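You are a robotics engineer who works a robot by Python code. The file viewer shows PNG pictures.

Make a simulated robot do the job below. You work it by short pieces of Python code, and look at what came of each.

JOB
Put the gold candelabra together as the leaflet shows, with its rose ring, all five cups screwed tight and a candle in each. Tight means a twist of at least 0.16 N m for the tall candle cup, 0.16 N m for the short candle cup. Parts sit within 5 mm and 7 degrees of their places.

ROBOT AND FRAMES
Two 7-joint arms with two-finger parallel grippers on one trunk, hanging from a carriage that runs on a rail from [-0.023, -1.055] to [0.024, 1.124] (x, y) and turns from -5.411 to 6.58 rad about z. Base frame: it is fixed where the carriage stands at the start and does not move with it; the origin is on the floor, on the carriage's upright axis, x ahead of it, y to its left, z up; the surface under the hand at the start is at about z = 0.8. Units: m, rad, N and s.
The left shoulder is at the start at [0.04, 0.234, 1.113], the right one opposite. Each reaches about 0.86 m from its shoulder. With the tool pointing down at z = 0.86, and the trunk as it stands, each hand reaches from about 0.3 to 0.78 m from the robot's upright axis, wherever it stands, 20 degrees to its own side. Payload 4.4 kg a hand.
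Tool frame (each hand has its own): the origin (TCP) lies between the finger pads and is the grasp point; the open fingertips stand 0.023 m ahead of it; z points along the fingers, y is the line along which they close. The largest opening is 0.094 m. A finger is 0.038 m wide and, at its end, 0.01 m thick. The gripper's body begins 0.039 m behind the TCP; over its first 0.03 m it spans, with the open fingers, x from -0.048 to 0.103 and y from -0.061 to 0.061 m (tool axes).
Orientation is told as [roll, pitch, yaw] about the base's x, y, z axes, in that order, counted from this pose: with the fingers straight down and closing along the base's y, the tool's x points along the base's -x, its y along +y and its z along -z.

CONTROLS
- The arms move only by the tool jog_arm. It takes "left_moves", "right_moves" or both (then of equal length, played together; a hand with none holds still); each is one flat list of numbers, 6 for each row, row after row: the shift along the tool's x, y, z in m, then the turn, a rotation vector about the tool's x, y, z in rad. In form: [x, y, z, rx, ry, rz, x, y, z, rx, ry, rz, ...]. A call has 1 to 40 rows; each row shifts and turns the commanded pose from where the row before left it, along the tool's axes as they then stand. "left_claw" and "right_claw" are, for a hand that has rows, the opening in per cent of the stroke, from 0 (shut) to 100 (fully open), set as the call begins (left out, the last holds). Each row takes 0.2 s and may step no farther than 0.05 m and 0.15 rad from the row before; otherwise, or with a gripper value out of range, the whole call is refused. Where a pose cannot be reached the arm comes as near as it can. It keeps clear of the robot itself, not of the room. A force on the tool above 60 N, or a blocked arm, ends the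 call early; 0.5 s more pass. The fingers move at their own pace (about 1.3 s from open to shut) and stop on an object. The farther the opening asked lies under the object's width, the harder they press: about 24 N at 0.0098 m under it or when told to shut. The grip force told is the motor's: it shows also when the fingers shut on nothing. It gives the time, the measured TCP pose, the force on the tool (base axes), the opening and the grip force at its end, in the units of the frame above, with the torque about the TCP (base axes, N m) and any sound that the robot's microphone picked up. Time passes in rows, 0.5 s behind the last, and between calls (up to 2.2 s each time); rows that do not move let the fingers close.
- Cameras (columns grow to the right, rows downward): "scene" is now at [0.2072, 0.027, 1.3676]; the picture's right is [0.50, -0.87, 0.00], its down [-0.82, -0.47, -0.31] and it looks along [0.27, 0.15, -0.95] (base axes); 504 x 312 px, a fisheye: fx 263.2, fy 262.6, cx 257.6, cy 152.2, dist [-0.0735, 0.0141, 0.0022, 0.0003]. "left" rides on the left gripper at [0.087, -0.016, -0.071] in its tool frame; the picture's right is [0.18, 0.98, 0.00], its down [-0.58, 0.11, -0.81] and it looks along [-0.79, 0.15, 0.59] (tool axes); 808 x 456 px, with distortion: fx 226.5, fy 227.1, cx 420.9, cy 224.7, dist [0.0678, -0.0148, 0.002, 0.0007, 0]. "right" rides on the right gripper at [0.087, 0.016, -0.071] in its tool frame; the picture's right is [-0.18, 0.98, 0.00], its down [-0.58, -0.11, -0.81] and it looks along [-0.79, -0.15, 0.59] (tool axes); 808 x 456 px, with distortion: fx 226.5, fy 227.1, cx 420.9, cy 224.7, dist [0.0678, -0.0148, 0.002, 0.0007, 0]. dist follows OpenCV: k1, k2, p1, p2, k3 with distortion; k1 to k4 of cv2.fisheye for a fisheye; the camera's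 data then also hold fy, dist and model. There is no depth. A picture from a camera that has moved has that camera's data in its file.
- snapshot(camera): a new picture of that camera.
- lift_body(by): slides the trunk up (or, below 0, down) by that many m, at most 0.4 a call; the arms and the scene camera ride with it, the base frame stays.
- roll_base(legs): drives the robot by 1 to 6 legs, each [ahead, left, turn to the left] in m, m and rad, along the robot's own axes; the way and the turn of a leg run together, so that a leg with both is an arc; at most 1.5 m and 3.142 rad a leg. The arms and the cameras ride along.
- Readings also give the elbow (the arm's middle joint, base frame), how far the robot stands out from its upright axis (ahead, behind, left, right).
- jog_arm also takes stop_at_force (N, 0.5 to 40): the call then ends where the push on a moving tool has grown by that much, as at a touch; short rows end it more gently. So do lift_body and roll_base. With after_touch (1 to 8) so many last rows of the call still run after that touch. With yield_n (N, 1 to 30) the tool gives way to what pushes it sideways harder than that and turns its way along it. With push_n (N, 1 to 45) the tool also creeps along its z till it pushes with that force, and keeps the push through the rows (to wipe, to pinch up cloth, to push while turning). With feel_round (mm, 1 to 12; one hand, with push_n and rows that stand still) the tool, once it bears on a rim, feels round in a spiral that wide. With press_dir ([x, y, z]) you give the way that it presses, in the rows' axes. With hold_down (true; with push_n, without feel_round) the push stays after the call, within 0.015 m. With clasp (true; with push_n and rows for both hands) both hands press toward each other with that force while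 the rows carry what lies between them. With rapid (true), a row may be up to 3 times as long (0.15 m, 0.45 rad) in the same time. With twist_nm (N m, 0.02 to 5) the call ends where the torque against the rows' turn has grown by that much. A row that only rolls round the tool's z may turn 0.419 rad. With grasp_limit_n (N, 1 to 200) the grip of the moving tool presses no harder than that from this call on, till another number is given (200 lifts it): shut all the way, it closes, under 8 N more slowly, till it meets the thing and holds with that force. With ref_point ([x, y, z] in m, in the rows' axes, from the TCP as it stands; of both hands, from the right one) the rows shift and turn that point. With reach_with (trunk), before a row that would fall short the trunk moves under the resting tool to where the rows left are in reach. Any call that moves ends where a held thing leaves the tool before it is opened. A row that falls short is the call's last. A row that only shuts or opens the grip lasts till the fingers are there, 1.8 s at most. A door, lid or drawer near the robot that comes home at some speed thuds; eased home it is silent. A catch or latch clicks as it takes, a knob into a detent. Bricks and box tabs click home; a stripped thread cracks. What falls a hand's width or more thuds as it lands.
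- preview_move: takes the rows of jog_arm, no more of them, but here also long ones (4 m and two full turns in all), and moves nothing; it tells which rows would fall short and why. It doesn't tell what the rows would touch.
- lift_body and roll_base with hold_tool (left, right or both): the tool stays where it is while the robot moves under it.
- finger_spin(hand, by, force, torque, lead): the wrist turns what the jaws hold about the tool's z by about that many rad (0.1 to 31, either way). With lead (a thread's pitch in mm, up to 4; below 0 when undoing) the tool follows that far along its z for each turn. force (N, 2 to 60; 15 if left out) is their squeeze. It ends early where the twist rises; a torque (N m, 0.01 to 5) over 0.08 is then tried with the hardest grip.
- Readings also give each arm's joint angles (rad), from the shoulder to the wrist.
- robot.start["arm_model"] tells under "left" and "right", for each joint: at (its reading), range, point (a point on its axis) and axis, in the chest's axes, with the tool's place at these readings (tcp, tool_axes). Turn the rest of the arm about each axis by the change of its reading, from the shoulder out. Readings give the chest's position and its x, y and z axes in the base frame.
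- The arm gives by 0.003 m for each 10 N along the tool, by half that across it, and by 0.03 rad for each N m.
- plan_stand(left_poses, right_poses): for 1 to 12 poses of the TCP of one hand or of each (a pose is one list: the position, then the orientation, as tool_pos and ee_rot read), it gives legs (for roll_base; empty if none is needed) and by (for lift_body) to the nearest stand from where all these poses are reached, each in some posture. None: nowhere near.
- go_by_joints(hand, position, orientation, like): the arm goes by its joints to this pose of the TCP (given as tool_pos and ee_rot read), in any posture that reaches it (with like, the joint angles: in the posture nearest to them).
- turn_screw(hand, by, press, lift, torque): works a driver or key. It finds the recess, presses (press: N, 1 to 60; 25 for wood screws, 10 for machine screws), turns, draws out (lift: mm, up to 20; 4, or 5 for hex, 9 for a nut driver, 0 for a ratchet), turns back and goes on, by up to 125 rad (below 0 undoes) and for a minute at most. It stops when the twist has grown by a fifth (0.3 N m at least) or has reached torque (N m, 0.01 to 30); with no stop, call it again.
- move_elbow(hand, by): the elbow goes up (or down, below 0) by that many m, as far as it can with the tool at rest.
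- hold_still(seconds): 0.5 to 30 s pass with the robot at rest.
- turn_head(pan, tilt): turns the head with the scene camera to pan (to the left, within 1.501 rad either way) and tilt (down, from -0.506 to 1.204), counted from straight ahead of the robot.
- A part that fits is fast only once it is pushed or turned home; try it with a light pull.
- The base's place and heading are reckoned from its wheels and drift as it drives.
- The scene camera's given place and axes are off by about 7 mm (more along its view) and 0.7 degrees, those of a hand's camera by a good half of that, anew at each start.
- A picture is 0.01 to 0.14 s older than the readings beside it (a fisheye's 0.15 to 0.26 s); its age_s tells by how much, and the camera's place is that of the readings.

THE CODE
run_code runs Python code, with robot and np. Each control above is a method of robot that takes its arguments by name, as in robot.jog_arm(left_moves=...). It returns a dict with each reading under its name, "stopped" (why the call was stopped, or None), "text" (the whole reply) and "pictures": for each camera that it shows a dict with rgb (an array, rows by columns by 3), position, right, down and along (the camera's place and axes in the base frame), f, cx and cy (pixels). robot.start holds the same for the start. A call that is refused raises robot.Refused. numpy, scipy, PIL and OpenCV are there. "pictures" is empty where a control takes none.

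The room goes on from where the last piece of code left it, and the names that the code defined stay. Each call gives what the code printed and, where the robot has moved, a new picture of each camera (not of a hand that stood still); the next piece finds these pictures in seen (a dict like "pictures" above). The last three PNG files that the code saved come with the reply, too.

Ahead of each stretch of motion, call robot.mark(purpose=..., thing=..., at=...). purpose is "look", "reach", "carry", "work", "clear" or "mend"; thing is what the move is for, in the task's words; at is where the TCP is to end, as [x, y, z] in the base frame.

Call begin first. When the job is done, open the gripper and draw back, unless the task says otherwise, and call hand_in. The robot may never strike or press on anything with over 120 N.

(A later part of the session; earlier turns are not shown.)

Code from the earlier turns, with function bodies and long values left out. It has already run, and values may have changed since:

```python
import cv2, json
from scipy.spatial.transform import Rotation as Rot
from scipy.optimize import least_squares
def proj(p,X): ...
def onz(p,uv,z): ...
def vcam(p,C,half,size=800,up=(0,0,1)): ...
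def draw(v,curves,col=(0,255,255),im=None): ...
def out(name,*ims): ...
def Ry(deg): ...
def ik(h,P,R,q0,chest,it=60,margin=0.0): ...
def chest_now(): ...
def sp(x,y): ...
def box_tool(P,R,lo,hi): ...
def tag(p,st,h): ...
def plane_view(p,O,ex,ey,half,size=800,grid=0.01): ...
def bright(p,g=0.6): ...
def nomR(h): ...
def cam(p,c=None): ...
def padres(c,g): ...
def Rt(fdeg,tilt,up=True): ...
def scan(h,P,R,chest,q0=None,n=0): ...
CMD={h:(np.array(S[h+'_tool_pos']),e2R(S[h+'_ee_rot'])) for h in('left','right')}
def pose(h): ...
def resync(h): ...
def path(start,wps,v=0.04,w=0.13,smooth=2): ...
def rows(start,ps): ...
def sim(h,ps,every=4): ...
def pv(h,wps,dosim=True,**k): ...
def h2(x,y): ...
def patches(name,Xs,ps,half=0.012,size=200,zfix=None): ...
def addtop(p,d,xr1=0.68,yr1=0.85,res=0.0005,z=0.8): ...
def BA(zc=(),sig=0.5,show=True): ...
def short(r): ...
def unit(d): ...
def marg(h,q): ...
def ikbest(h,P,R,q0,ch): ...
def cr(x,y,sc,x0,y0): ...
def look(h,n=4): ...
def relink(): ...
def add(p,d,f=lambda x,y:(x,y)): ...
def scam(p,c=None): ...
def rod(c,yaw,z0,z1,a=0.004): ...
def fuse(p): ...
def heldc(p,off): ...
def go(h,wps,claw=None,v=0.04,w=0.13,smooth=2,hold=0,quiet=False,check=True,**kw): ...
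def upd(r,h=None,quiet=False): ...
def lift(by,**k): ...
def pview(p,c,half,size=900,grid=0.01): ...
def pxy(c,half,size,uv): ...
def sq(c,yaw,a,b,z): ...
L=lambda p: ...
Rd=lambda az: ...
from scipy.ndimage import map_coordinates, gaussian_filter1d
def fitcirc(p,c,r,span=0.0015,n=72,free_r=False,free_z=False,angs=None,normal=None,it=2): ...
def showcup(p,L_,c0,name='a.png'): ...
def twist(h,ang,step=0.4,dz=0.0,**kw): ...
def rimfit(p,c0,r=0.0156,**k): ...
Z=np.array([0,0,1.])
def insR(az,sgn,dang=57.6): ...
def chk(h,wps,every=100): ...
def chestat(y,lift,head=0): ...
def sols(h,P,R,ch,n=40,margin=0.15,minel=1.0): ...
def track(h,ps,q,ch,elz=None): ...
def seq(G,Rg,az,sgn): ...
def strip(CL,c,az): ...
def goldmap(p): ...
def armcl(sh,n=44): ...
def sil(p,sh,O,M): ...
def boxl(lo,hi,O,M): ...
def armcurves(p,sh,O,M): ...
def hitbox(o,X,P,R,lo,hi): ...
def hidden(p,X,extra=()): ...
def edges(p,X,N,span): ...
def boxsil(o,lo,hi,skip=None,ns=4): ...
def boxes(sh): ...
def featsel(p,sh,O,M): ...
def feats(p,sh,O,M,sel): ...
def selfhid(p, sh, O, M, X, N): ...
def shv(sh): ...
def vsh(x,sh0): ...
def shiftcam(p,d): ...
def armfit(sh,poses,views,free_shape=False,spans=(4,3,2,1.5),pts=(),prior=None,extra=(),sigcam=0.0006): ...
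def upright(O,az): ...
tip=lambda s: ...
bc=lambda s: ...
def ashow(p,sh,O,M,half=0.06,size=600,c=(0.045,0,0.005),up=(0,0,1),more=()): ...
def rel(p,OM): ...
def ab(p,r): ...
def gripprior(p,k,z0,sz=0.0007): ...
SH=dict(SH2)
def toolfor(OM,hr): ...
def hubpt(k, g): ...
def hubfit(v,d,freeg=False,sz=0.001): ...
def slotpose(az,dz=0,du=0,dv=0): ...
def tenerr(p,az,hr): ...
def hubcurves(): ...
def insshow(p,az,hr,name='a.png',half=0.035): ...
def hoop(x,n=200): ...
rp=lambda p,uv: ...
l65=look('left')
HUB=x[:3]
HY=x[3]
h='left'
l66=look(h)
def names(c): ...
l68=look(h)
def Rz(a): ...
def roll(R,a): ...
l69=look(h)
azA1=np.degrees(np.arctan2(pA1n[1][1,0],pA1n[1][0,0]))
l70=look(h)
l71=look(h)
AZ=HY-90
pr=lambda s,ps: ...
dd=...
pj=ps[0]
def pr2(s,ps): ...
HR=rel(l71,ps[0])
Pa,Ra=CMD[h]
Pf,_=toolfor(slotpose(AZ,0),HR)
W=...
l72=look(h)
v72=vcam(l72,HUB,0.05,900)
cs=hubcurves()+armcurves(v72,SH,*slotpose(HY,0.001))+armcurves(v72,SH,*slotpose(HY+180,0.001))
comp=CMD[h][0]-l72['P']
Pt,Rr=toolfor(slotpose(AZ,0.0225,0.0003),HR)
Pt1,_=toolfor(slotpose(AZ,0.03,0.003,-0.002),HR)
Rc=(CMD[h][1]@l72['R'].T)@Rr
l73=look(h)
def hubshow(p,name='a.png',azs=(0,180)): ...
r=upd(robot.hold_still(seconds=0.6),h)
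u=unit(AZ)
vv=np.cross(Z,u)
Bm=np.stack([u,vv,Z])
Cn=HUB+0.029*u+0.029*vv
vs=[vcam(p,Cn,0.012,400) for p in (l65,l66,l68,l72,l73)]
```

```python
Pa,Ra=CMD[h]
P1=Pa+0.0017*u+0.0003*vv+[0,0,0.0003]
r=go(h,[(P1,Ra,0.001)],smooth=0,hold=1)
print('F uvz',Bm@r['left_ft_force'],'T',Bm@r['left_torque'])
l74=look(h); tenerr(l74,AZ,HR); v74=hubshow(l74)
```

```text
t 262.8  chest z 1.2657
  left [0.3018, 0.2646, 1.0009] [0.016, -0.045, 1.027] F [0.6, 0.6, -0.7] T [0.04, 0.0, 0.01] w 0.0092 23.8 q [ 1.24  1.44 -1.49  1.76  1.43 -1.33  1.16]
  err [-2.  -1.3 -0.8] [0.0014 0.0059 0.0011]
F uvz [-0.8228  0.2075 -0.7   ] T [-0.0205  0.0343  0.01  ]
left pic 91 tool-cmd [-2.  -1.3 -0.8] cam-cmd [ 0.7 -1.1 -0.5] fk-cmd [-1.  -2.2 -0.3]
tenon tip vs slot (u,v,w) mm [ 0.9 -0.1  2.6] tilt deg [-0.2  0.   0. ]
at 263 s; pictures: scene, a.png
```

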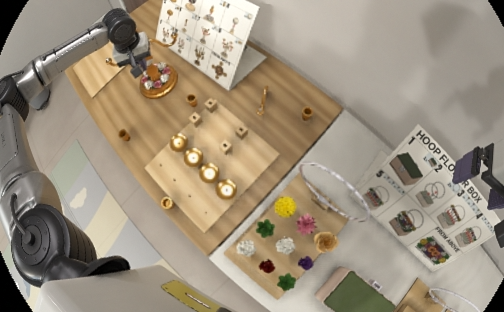

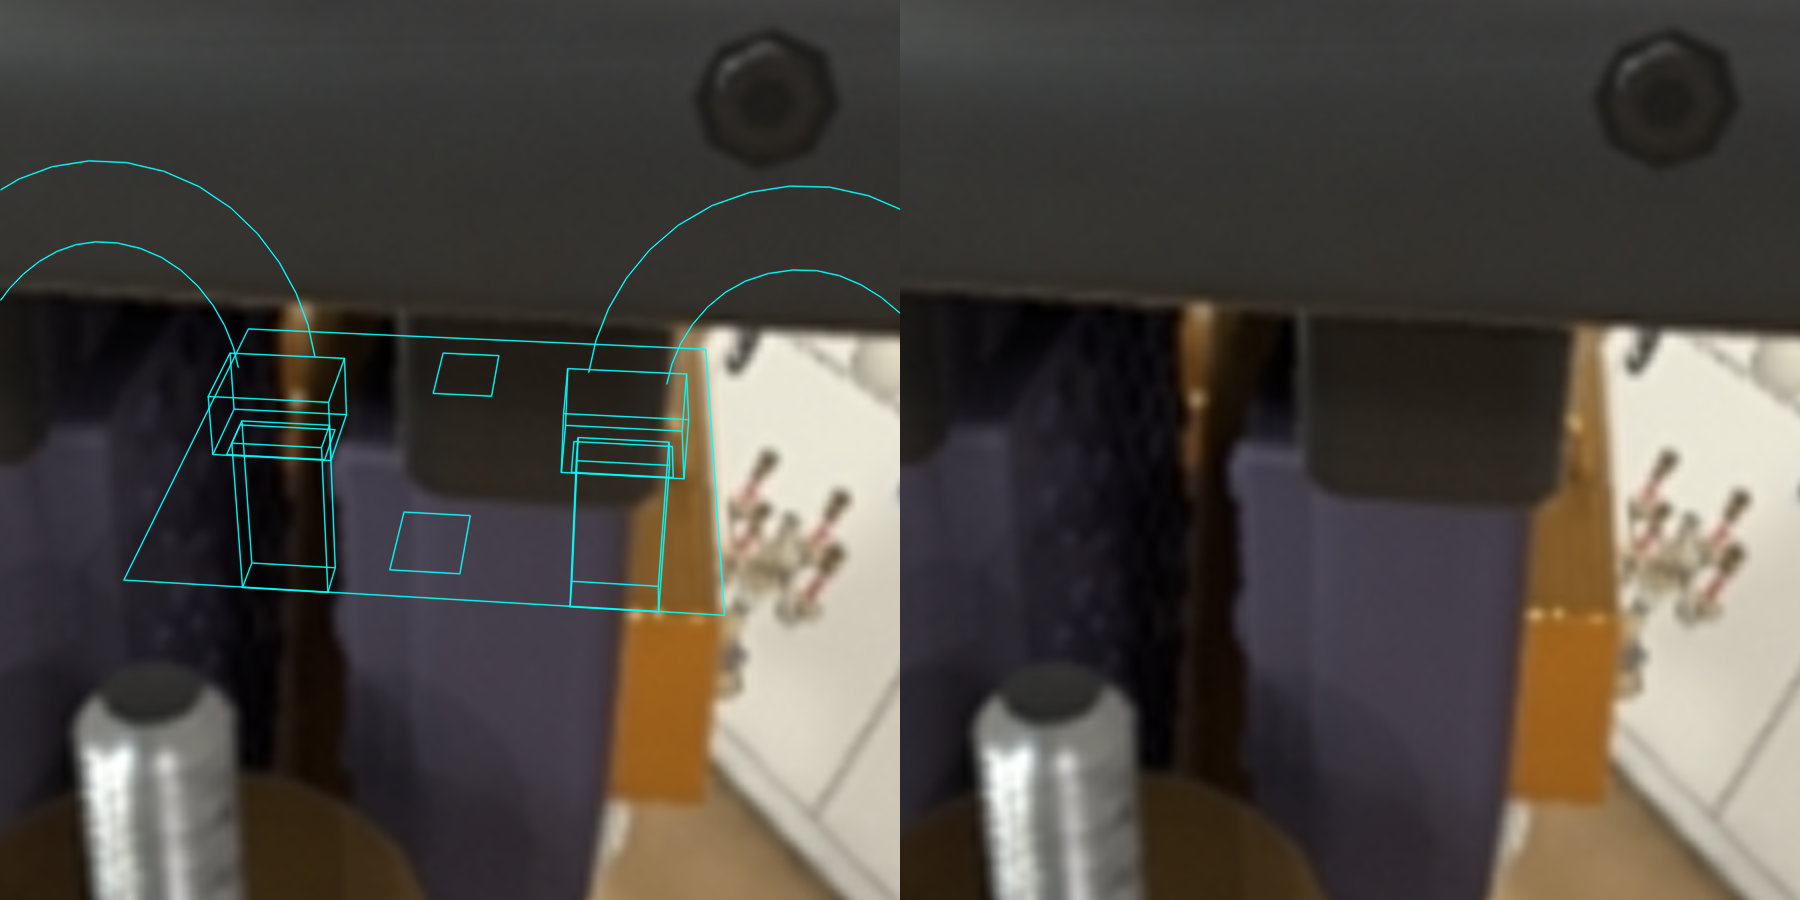

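```python
Pa,Ra=CMD[h]
r=go(h,[(Pa+[0,0,-0.021],Ra,0.003)],smooth=0,stop_at_force=4)
print('F uvz',Bm@r['left_ft_force'],'T',Bm@r['left_torque'])
l75=look(h); tenerr(l75,AZ,HR); v75=hubshow(l75)
```

```text
t 263.8 STOP stopped in row 2 (left hand): the force on the tool changed by as much as was asked; the commanded pose now li chest z 1.2656
  left [0.3019, 0.2646, 1.0007] [0.016, -0.045, 1.027] F [-0.4, -0.6, 0.6] T [0.07, -0.03, 0.02] w 0.0092 24.1 q [ 1.23  1.44 -1.48  1.76  1.43 -1.33  1.16]
  err [-1.9 -1.3  0. ] [0.0014 0.0059 0.0011]
F uvz [ 0.7202 -0.0358  0.6   ] T [-0.0101  0.0755  0.02  ]
left pic 92 tool-cmd [-1.9 -1.3  0. ] cam-cmd [ 0.7 -1.1  0.2] fk-cmd [-1.6 -2.  -0.3]
tenon tip vs slot (u,v,w) mm [ 0.8 -0.1  2.4] tilt deg [-0.2  0.   0. ]
at 264 s; pictures: scene, a.png
```

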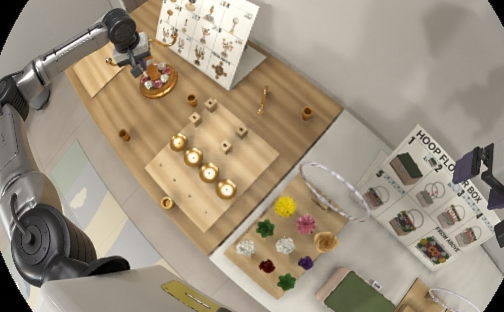

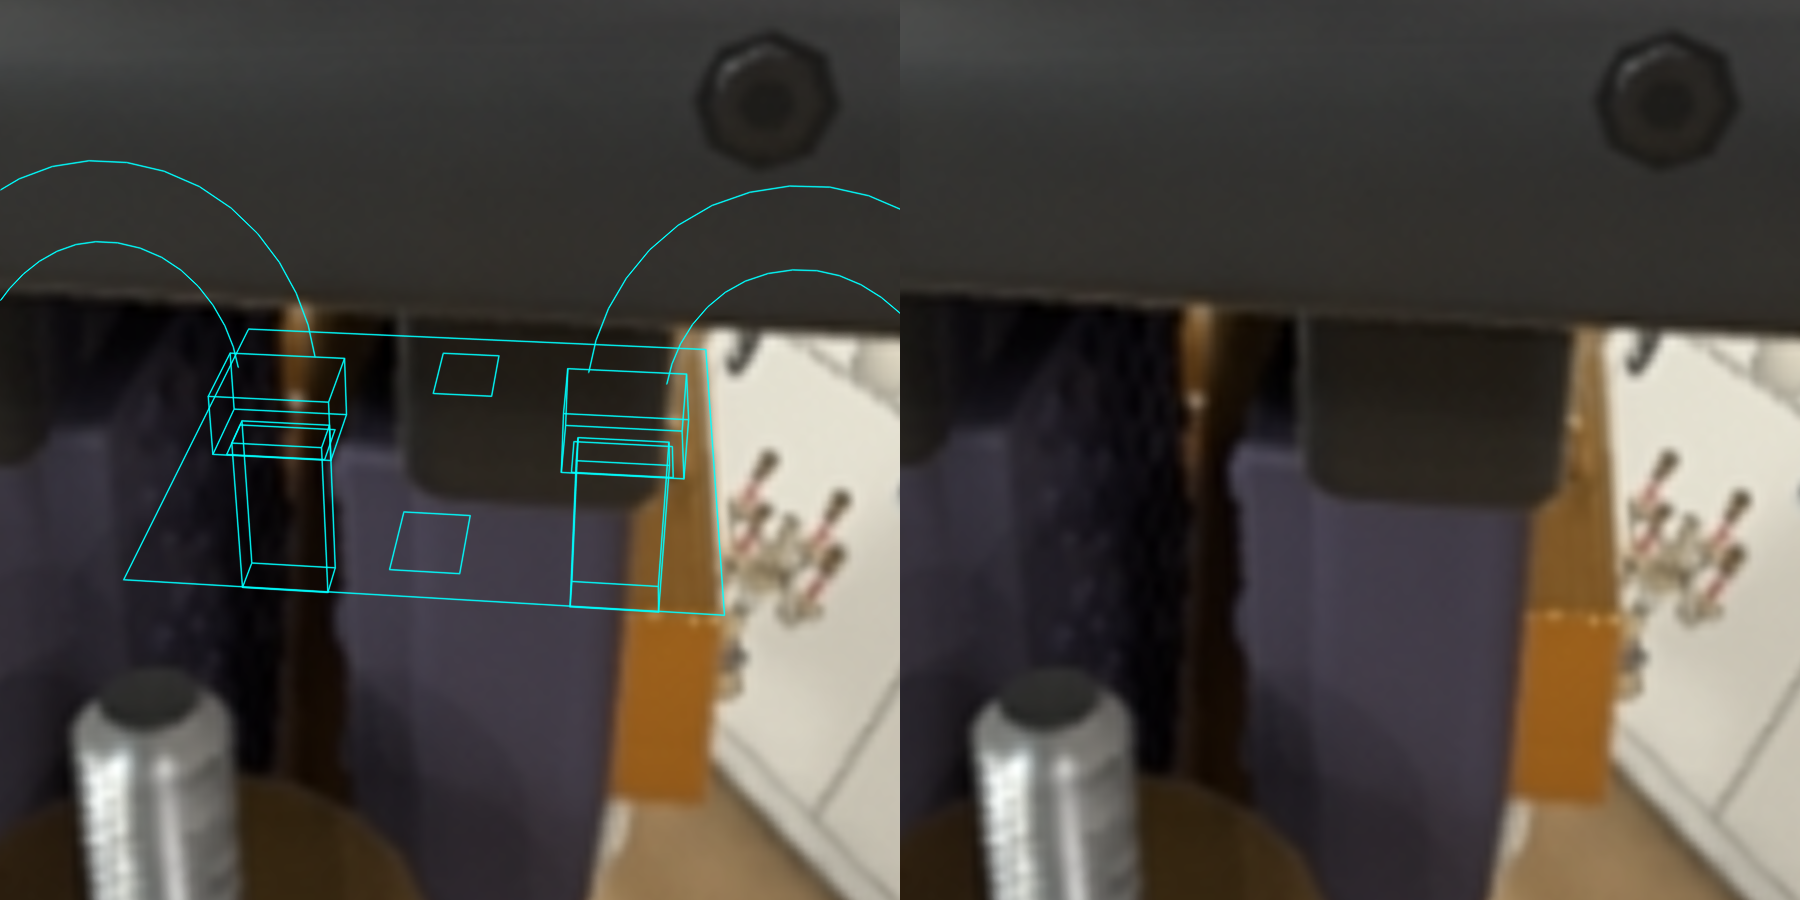

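```python
def shift(pa,pb,box):
    x0,y0,x1,y1=box
    a=cv2.cvtColor(pa['rgb'],cv2.COLOR_RGB2GRAY).astype(np.float32); b=cv2.cvtColor(pb['rgb'],cv2.COLOR_RGB2GRAY).astype(np.float32)
    Wm=np.array([[1,0,x0],[0,1,y0]],np.float32)
    cc,Wm=cv2.findTransformECC(a[y0:y1,x0:x1],b,Wm,cv2.MOTION_TRANSLATION,(3,100,1e-5),None,1); return np.round([Wm[0,2]-x0,Wm[1,2]-y0,cc],2)
for p in (l72,l73,l74,l75): print(shift(l71,p,(432,165,462,214)),shift(l72,p,(432,165,462,214)),shift(l72,p,(345,278,370,302)))
# table height by photo-consistency between l69 and l70
def gray(p): return cv2.cvtColor(p['rgb'],cv2.COLOR_RGB2GRAY).astype(np.float32)
def ncc(pa,pb,c,half,z,n=60):
    g=np.linspace(-half,half,n); X=np.array([[c[0]+a,c[1]+b,z] for a in g for b in g]); o=[]
    for p in(pa,pb):
        uv=proj(p,X); s=map_coordinates(gray(p),[uv[:,1],uv[:,0]],order=1).reshape(n,n); s=cv2.GaussianBlur(s,(0,0),1)-cv2.GaussianBlur(s,(0,0),5); o.append((s-s.mean())/s.std())
    return (o[0]*o[1]).mean()
zs=np.arange(0.794,0.8065,0.0005)
for px in [(560,120),(600,60),(570,200),(640,230),(500,60)]:
    c=onz(l70,np.array([px],float),0.8)[0]; s=[ncc(l69,l70,c,0.02,z) for z in zs]; print(px,c,zs[np.argmax(s)],round(max(s),2))
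print(l70['P'],l70['P0'],l70['Pc'],l70['fk'][0])
```

```text
[1.55 0.41 0.93] [0. 0. 1.] [0. 0. 1.]
[1.57 0.42 0.91] [0.2  0.03 0.98] [ 0.01 -0.07  0.99]
[1.53 0.49 0.9 ] [0.17 0.11 0.98] [ 0.02 -0.04  0.99]
[ 1.87 -0.17  0.91] [ 0.44 -0.54  0.98] [ 0.03 -0.06  0.99]
(560, 120) [0.1583 0.1852 0.8   ] 0.8059999999999987 0.2
(600, 60) [0.1395 0.175  0.8   ] 0.8059999999999987 -0.01
(570, 200) [0.181  0.2397 0.8   ] 0.7989999999999995 0.94
(640, 230) [0.1695 0.3094 0.8   ] 0.7984999999999995 0.98
(500, 60) [0.1591 0.1466 0.8   ] 0.7979999999999996 0.0
[0.2151 0.1542 0.8276] [0.2152 0.1535 0.8275] [0.215  0.1549 0.8278] [0.2147 0.1541 0.8284]
at 264 s; pictures: none, as the robot has not moved
```

```python
HR2=rel(l66,slotpose(HY+180))  # placeholder
print(SH.keys()); print(np.round(SH['cp']*1000,1) if 'cp' in SH else '')
q69=shiftcam(l69,dd[0])
va=vcam(q69,pj[0]+pj[1]@[0.012,0,0.005],0.025,800,up=-unit(azA1))
vb=vcam(q69,pj[0]+pj[1]@[0.091,0,0.018],0.025,800,up=-unit(azA1))
out('a.png',draw(va,armcurves(va,SH,*pj)),draw(vb,armcurves(vb,SH,*pj)))
out('b.png',va,vb)
out('c.png',ashow(l72,SH,*slotpose(HY,0.001),size=900),ashow(l68,SH,*slotpose(HY+180,0.002),size=900))
```

```text
dict_keys(['cp', 'r', 'ta', 'tb', 'tl', 'sa', 'sb', 'sh', 'boss', 'br', 'sl'])
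[[  0.    6. ]
 [  2.1  16.5]
 [  9.1  24.6]
 [ 19.6  26.7]
 [ 29.4  21.9]
 [ 36.3  13.7]
 [ 41.4   4.3]
 [ 46.6  -5.2]
 [ 53.4 -13.4]
 [ 62.6 -19.2]
 [ 72.9 -18.9]
 [ 82.7 -14.1]
 [ 88.4  -5.3]
 [ 91.6   5. ]]
at 264 s; pictures: a.png, b.png, c.png
```

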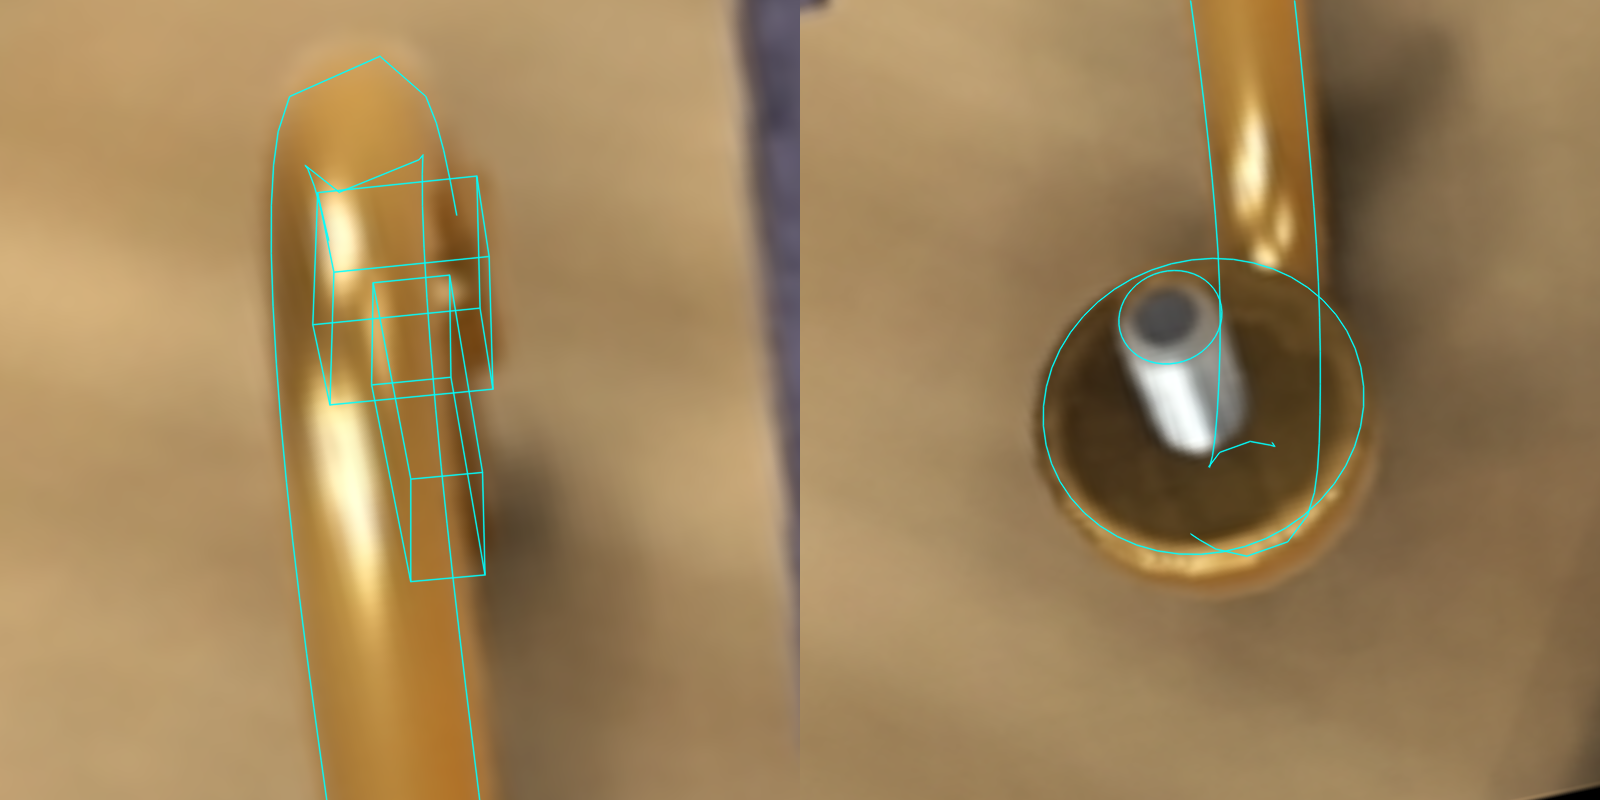

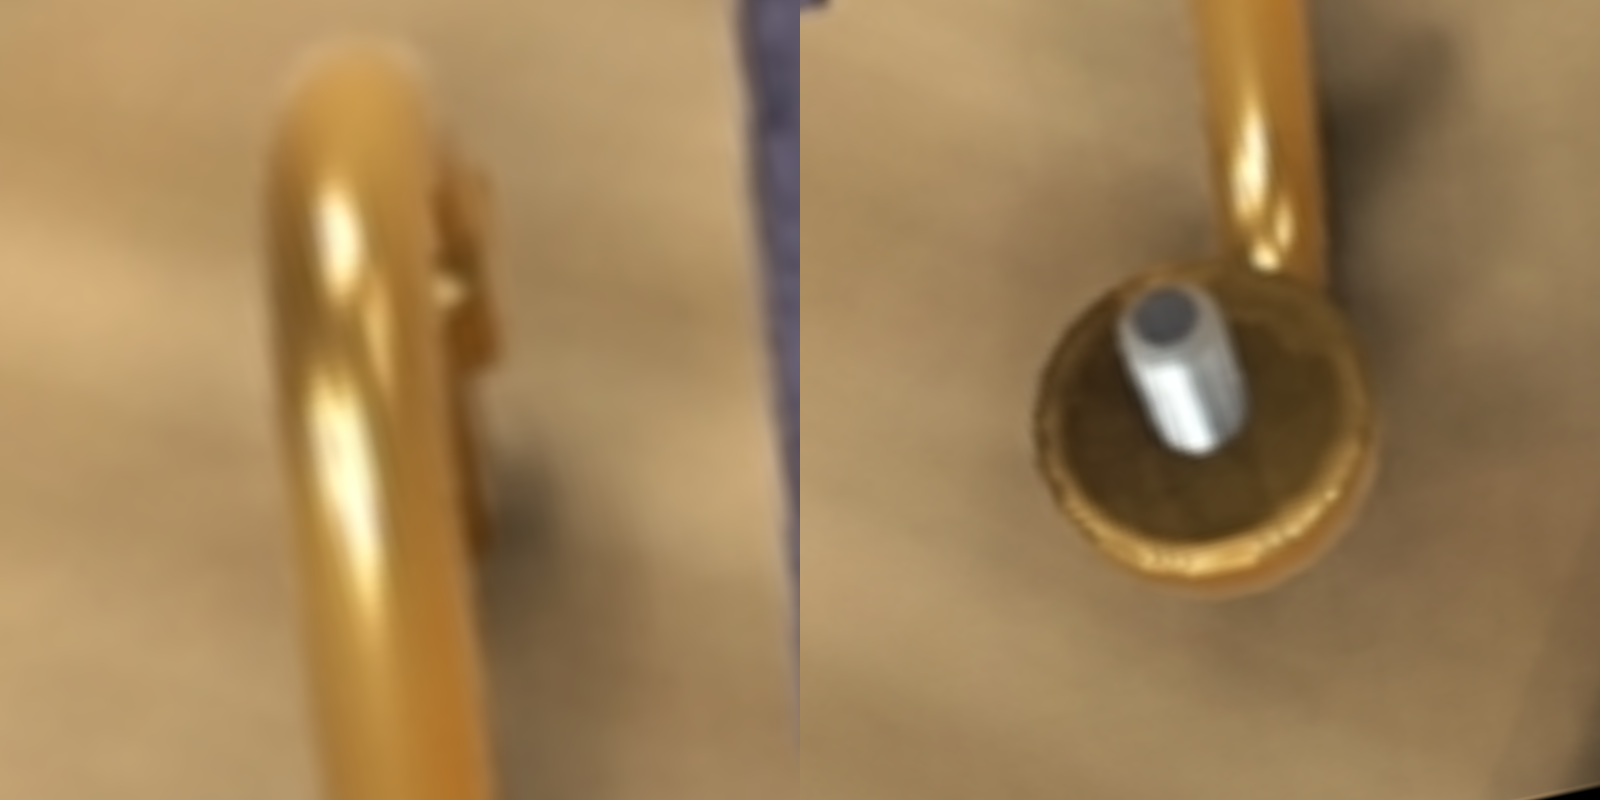

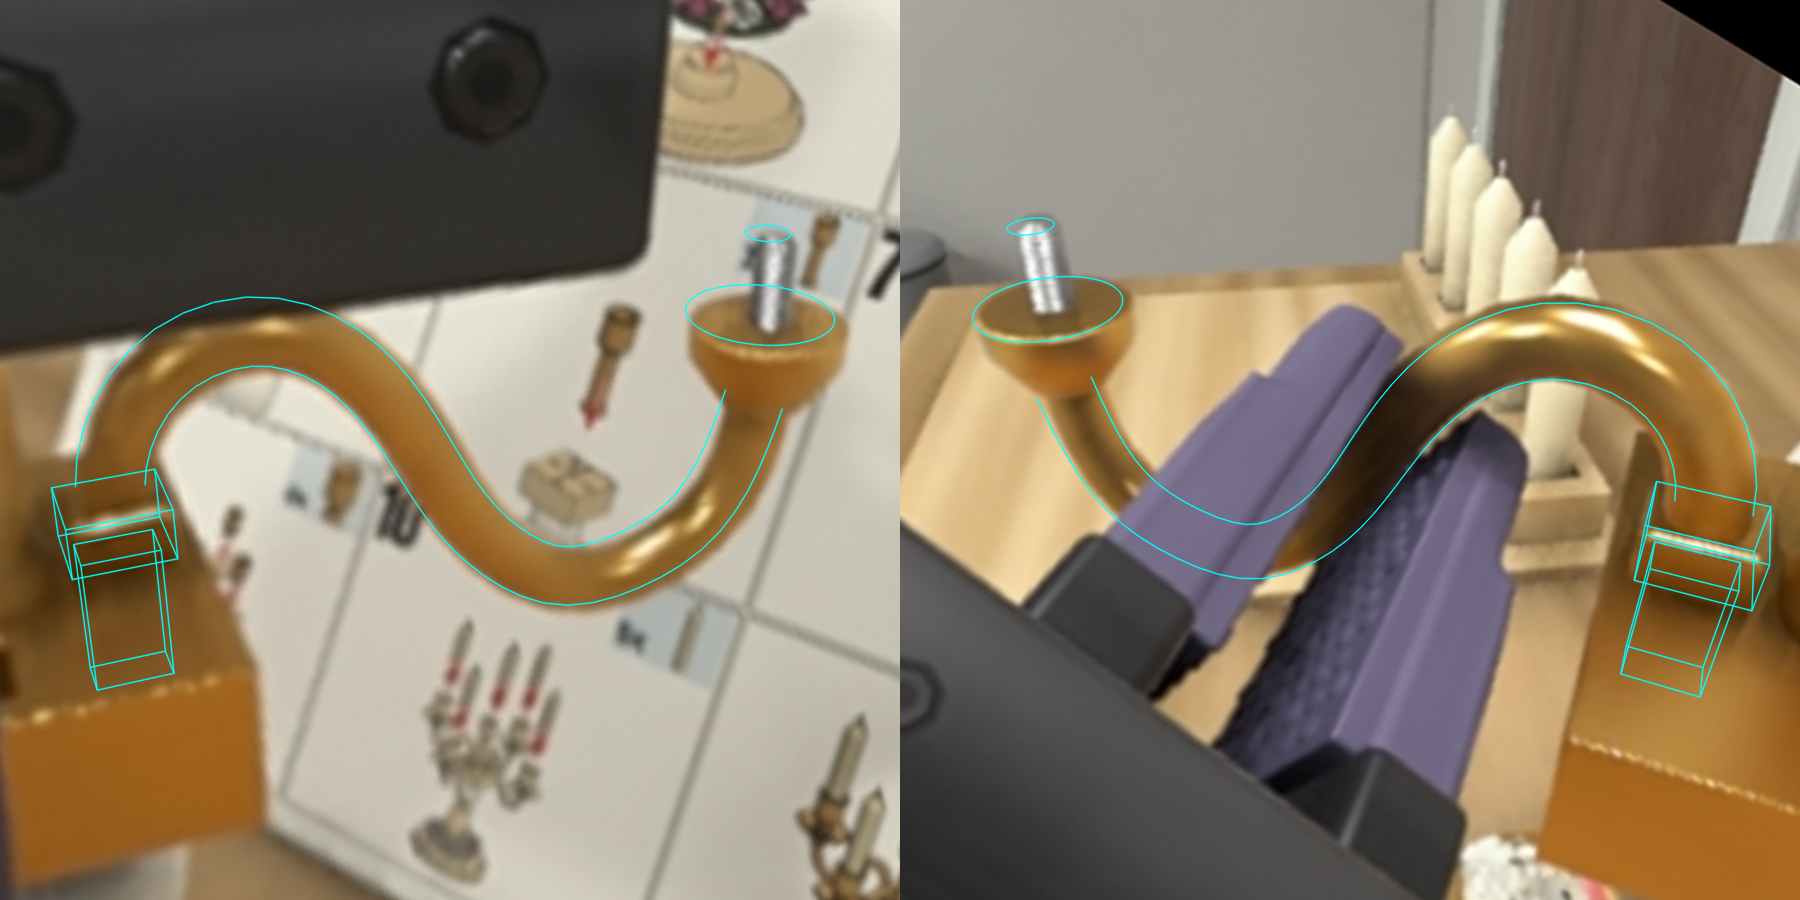

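```python
Pa,Ra=CMD[h]
P1=Pa+0.0022*u+[0,0,0.0015]
go(h,[(Pa+0.001*u+[0,0,0.0015],Ra,0.002),(P1,Ra,0.0012)],smooth=0)
l76=look(h); tenerr(l76,AZ,HR)
r=go(h,[(P1+[0,0,-0.022],Ra,0.0022)],smooth=0,stop_at_force=3)
print('F uvz',Bm@r['left_ft_force'],'T',Bm@r['left_torque'])
l77=look(h); tenerr(l77,AZ,HR); v77=hubshow(l77); print(shift(l72,l77,(432,165,462,214)))
```

```text
t 264.4  chest z 1.2657
  left [0.3014, 0.2621, 1.0025] [0.014, -0.044, 1.028] F [-0.8, -0.1, -0.6] T [-0.01, -0.04, 0.03] w 0.0092 23.7 q [ 1.23  1.44 -1.48  1.77  1.43 -1.33  1.17]
  err [-1.2 -1.9  0.3] [-0.0005  0.0047  0.002 ]
left pic 93 tool-cmd [-1.2 -1.9  0.3] cam-cmd [ 1.2 -3.4 -0.2] fk-cmd [-1.6 -1.7 -0.1]
tenon tip vs slot (u,v,w) mm [4.  1.2 3.7] tilt deg [-0.1 -0.1  0. ]
t 265.7 STOP stopped in row 4 (left hand): the force on the tool changed by as much as was asked; the commanded pose now li chest z 1.2657
  left [0.302, 0.2618, 0.9984] [0.014, -0.044, 1.028] F [-0.1, -0.7, -2.4] T [-0.01, 0.02, 0.01] w 0.0092 24.4 q [ 1.23  1.44 -1.48  1.76  1.43 -1.32  1.17]
  err [-0.6 -2.2  0. ] [-0.0005  0.0047  0.002 ]
F uvz [ 0.6523  0.273  -2.4   ] T [-0.012  -0.0188  0.01  ]
left pic 94 tool-cmd [-0.6 -2.2  0. ] cam-cmd [ 1.1 -2.1 -0.9] fk-cmd [-1.4 -3.1 -0.5]
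tenon tip vs slot (u,v,w) mm [ 3.5  1.2 -0.6] tilt deg [-0.1 -0.1 -0. ]
[ 0.5  -0.62  0.98]
at 266 s; pictures: scene, a.png
```

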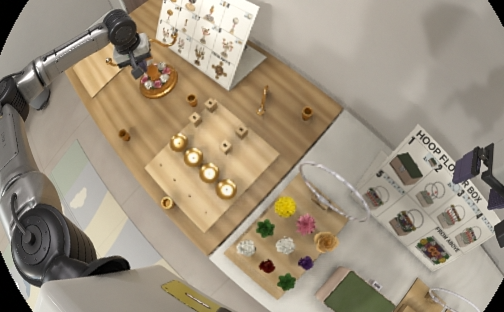

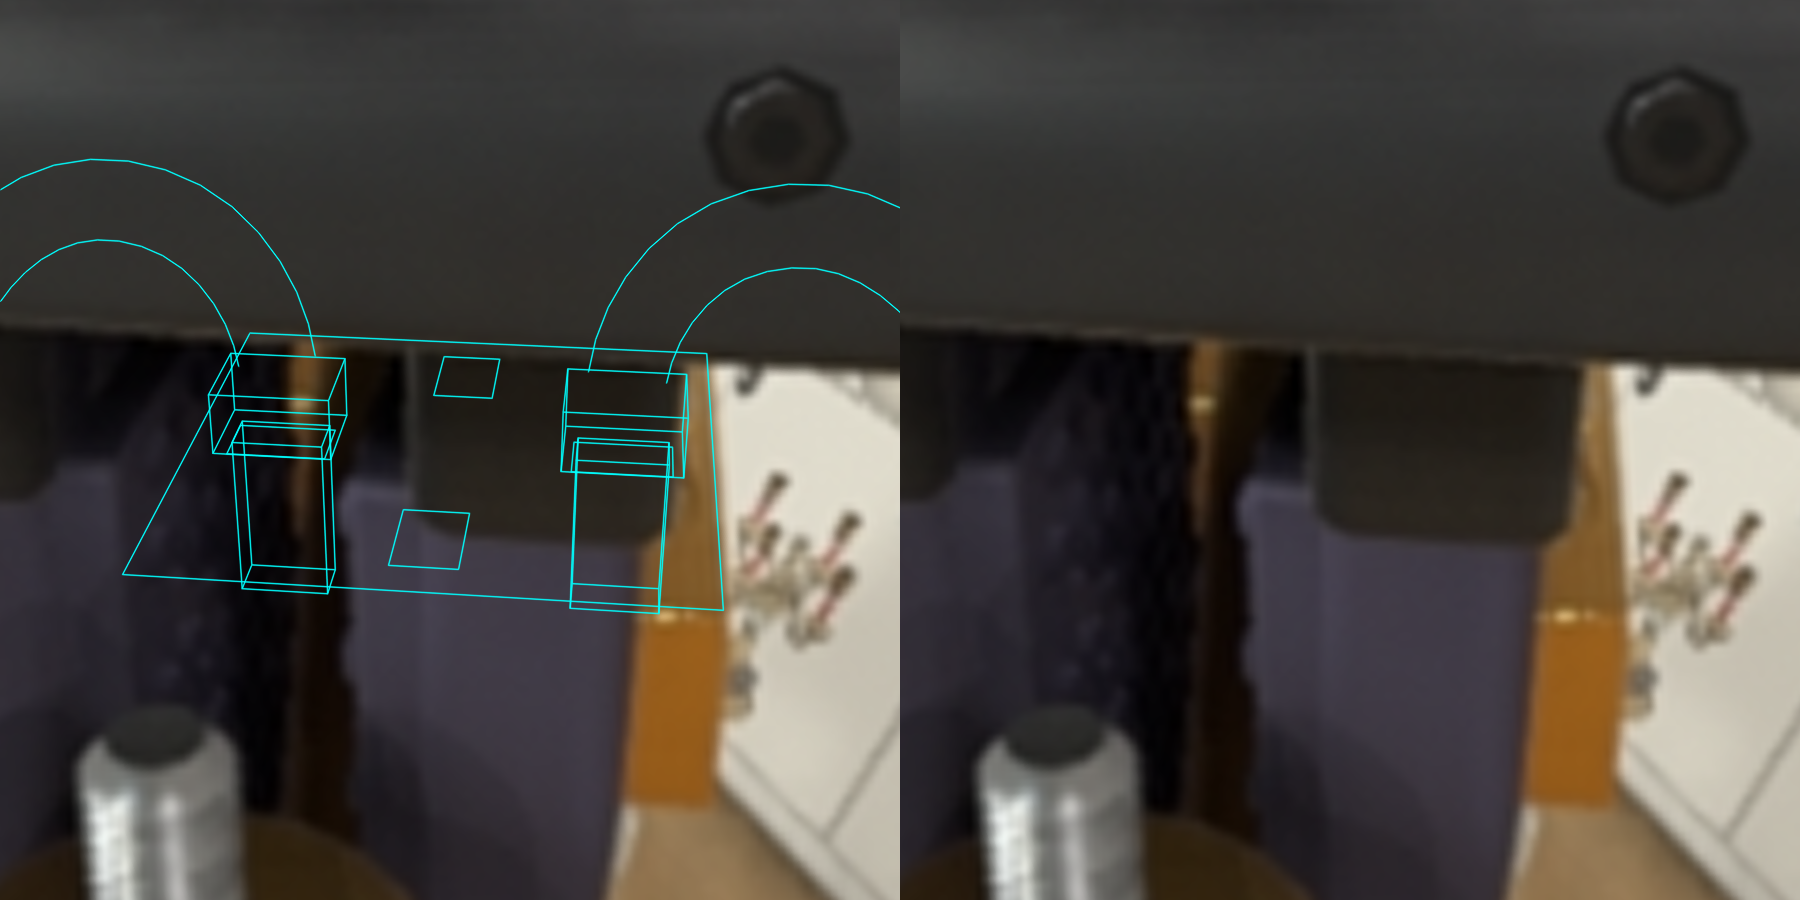

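```python
Pa,Ra=CMD[h]
r=go(h,[(Pa+[0,0,-0.018],Ra,0.0022)],smooth=0,stop_at_force=4)
print('F uvz',Bm@r['left_ft_force'],'T',Bm@r['left_torque'])
l78=look(h); tenerr(l78,AZ,HR); v78=hubshow(l78); print(shift(l72,l78,(432,165,462,214)))
```

```text
t 268.2 STOP stopped in row 9 (left hand): the force on the tool changed by as much as was asked; the commanded pose now li chest z 1.2656
  left [0.3018, 0.2615, 0.9829] [0.016, -0.042, 1.028] F [0.7, 0.3, -2.0] T [-0.06, 0.05, 0.0] w 0.0092 24.0 q [ 1.2   1.43 -1.49  1.75  1.42 -1.29  1.17]
  err [-0.8 -2.5  0. ] [-0.0011  0.0074  0.0021]
F uvz [-0.6165  0.4472 -2.    ] T [-0.0122 -0.0771  0.    ]
left pic 95 tool-cmd [-0.8 -2.5  0. ] cam-cmd [-0.1 -2.2 -1. ] fk-cmd [-1.2 -2.1 -0.6]
tenon tip vs slot (u,v,w) mm [  4.    0.7 -16.2] tilt deg [-0.2 -0.2 -0.1]
[ 0.5  -0.66  0.98]
at 268 s; pictures: scene, left, a.png
```

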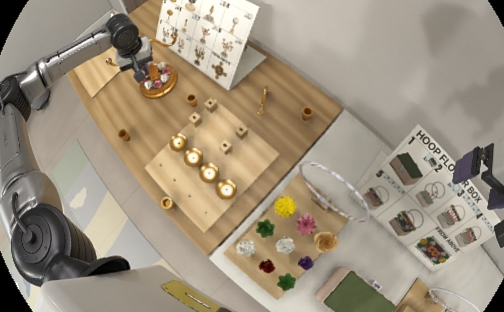

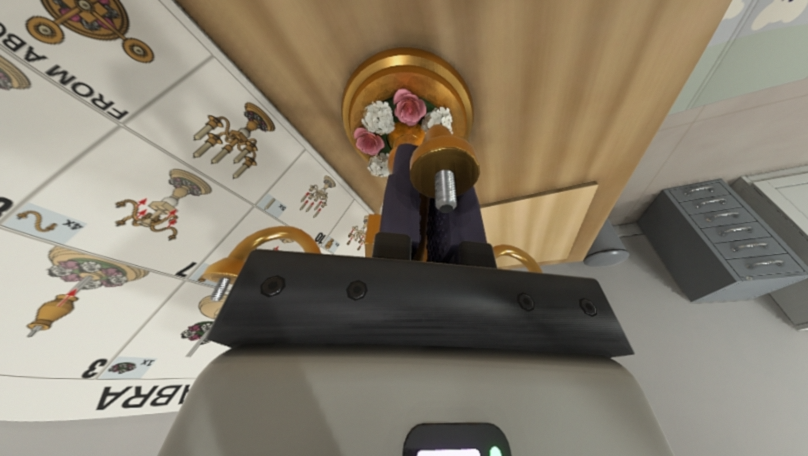

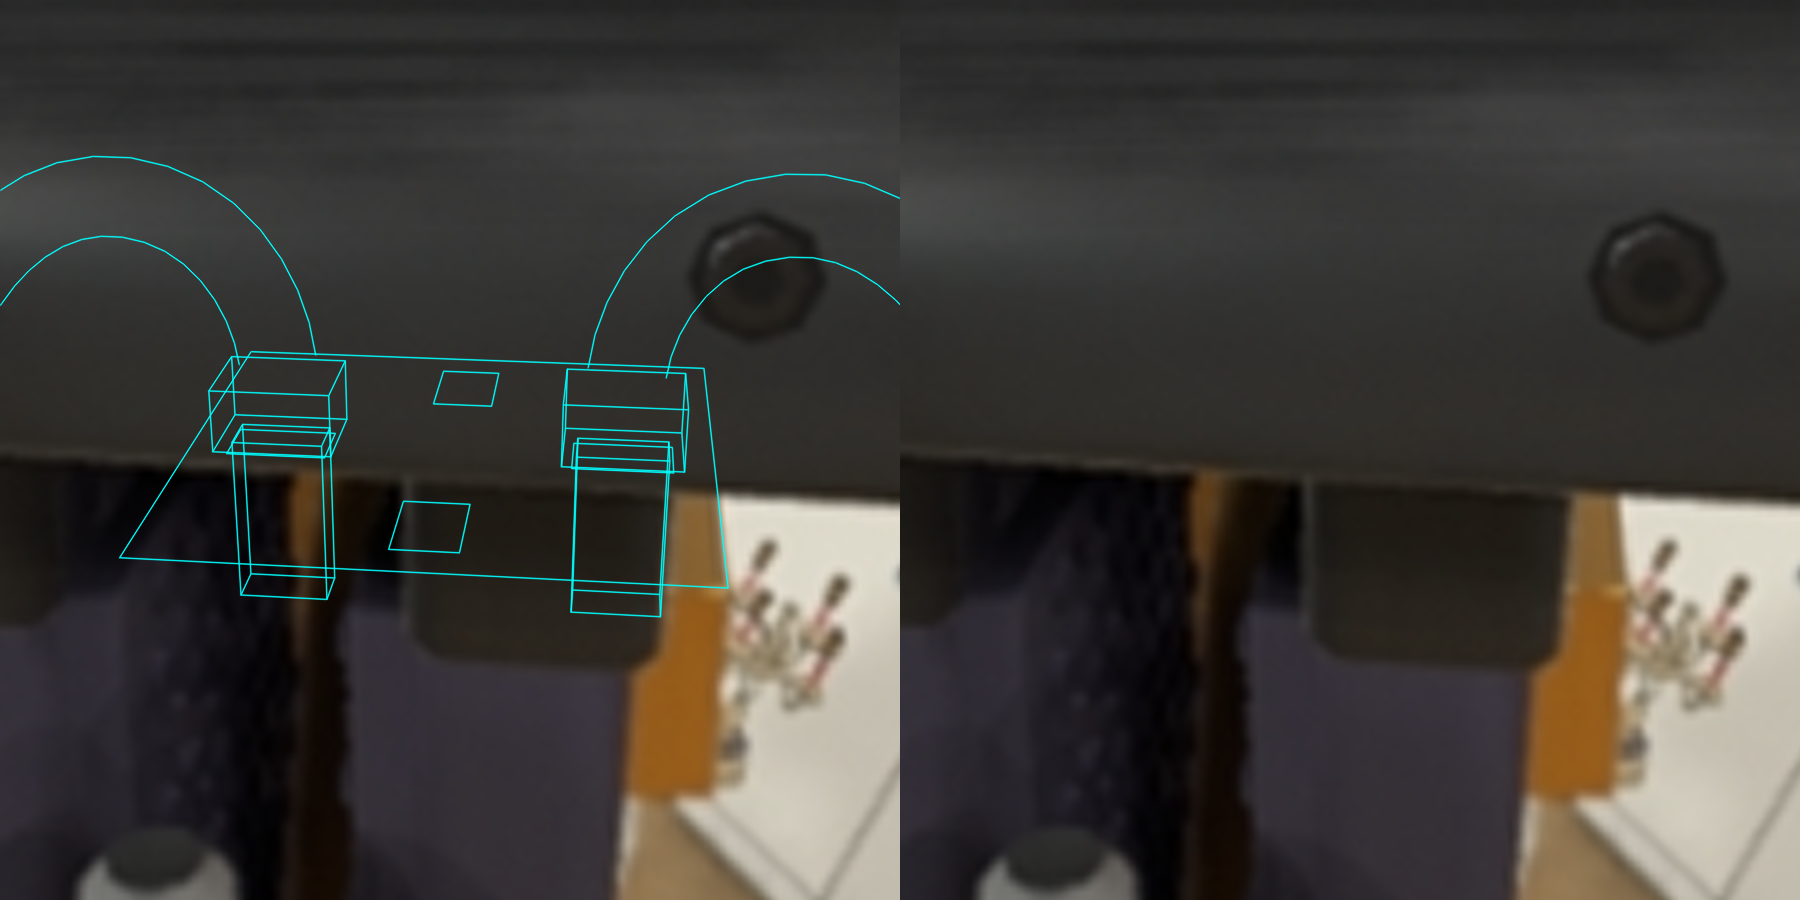

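```python
Pa,Ra=CMD[h]
robot.mark(purpose='work',thing='candelabra arm',at=list(map(float,Pa+[0,0,-0.0035])))
r=go(h,[(Pa+[0,0,-0.0035],Ra,0.0012)],smooth=0,hold=2)
print('F uvz',Bm@r['left_ft_force'],'T',Bm@r['left_torque'])
l79=look(h); tenerr(l79,AZ,HR); print(shift(l72,l79,(432,165,462,214)))
# A2 from the pick views
for p in (l69,l70): pass
va=vcam(l69,[0.5,-0.022,0.825],0.075,800); vb=vcam(l70,[0.5,-0.022,0.825],0.075,800)
pA2=(np.array([0.535,0.0,0.8195]),Rz(-147)@Rot.from_rotvec([0,-0.043,0]).as_matrix())
out('a.png',draw(va,armcurves(va,SH,*pA2)),draw(vb,armcurves(vb,SH,*pA2)))
```

```text
t 269.3  chest z 1.2657
  left [0.3021, 0.2617, 0.9816] [0.012, -0.05, 1.027] F [0.2, 0.4, 5.3] T [0.17, -0.07, -0.01] w 0.0092 24.0 q [ 1.19  1.43 -1.49  1.76  1.41 -1.28  1.18]
  err [-0.5 -2.3  2.2] [ 0.0036 -0.0001  0.001 ]
F uvz [-0.446  -0.0334  5.3   ] T [-0.0271  0.1818 -0.01  ]
left pic 96 tool-cmd [-0.5 -2.3  2.2] cam-cmd [ 0.9 -2.6  2. ] fk-cmd [-0.4 -3.   2.6]
tenon tip vs slot (u,v,w) mm [  3.6   1.3 -16.7] tilt deg [-0.   0.3  0. ]
[ 0.47 -0.66  0.98]
at 269 s; pictures: scene, a.png
```

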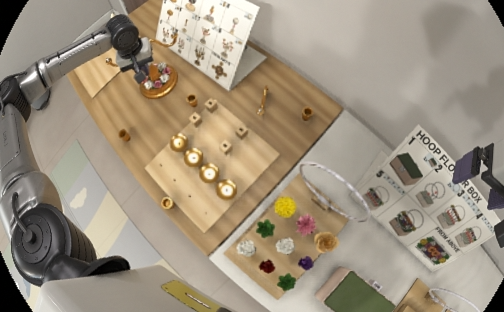

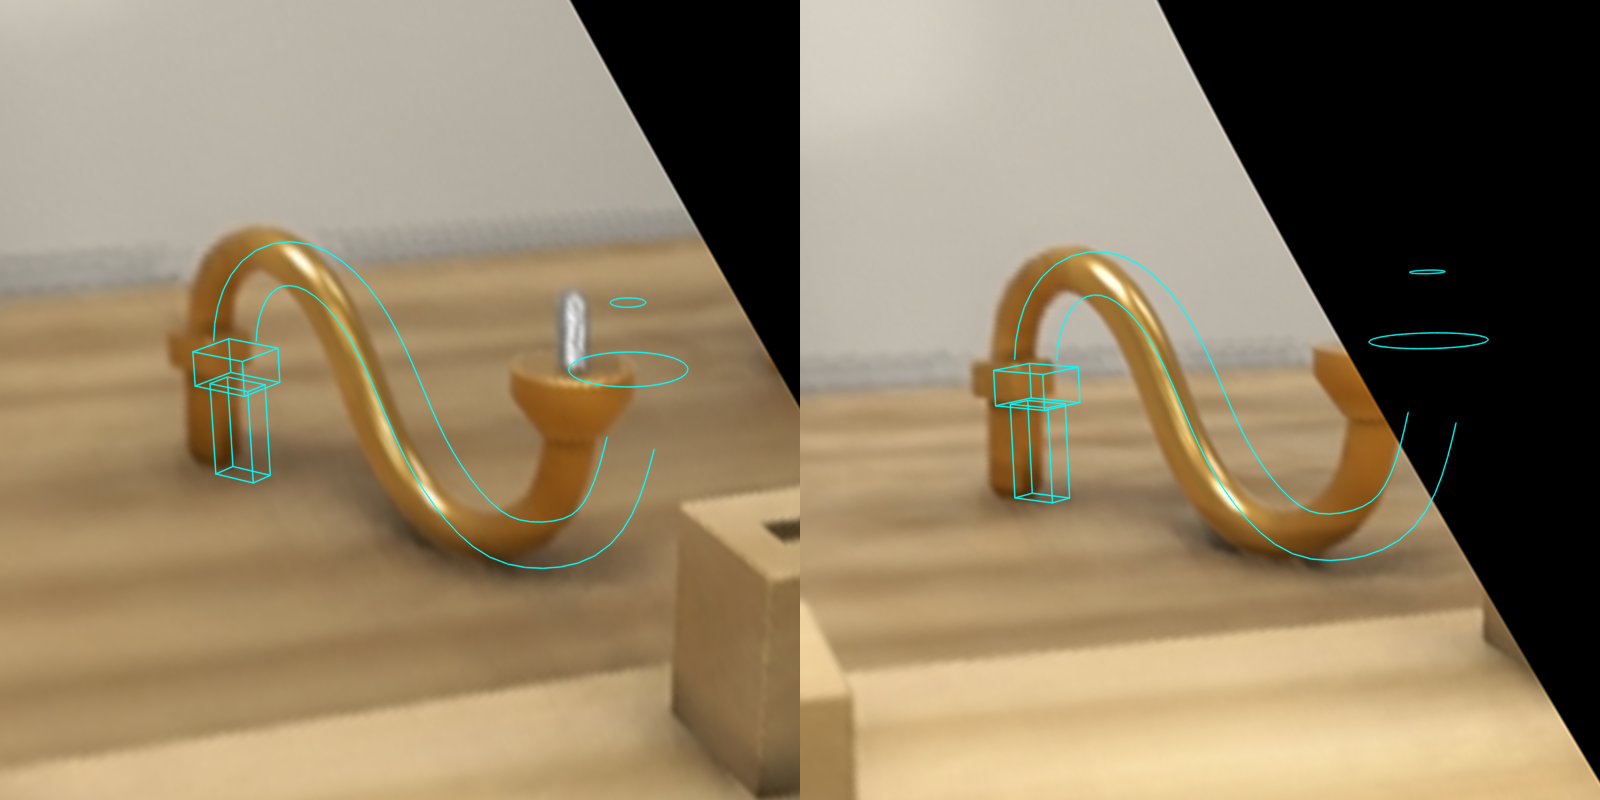

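```python
SEAT3=dict(HR=HR,l=l79,l77=l77,l72=l72,l71=l71,l70=l70,l69=l69,pj=pj)
pts=[(va,(573,292),tip),(va,(572,372),bc),(va,(213,458),lambda s:np.array([[0,0,-s['tl']]])),(va,(258,249),lambda s:np.array([[0.017,0,0.027]])),(va,(490,535),lambda s:np.array([[0.068,0,-0.0195]])),
     (vb,(215,492),lambda s:np.array([[0,0,-s['tl']]])),(vb,(272,268),lambda s:np.array([[0.017,0,0.027]])),(vb,(480,532),lambda s:np.array([[0.068,0,-0.0195]]))]
def mk(x): return np.array(x[:3]),Rz(x[3])@Rot.from_rotvec([0,-x[4],0]).as_matrix()
def f(x):
    O,M=mk(x); return np.r_[np.concatenate([(proj(v,np.atleast_2d(fn(SH))@M.T+O)[0]-uv)/3 for v,uv,fn in pts]),(x[2]-0.819)/0.0005,(x[4]-0.04)/0.02]
s=least_squares(f,[0.535,0,0.8195,-147,0.04],x_scale=[.001,.001,.001,1,.01]); print(s.x,np.round(s.fun,1))
pA2=mk(s.x)
sc=scam(look('scene'))
vs_=vcam(sc,[0.5,-0.022,0.825],0.075,800)
out('a.png',draw(va,armcurves(va,SH,*pA2)),draw(vs_,armcurves(vs_,SH,*pA2)))
```

```text
[   0.5441    0.0029    0.8193 -149.6233    0.0405] [ 1.2  1.8  1.6 -2.9  1.1  1.3  2.4  1.8 -4.2 -0.5  0.2 -0.6 -1.8  0.3 -0.6 -0.4  0.5  0. ]
at 269 s; pictures: a.png
```

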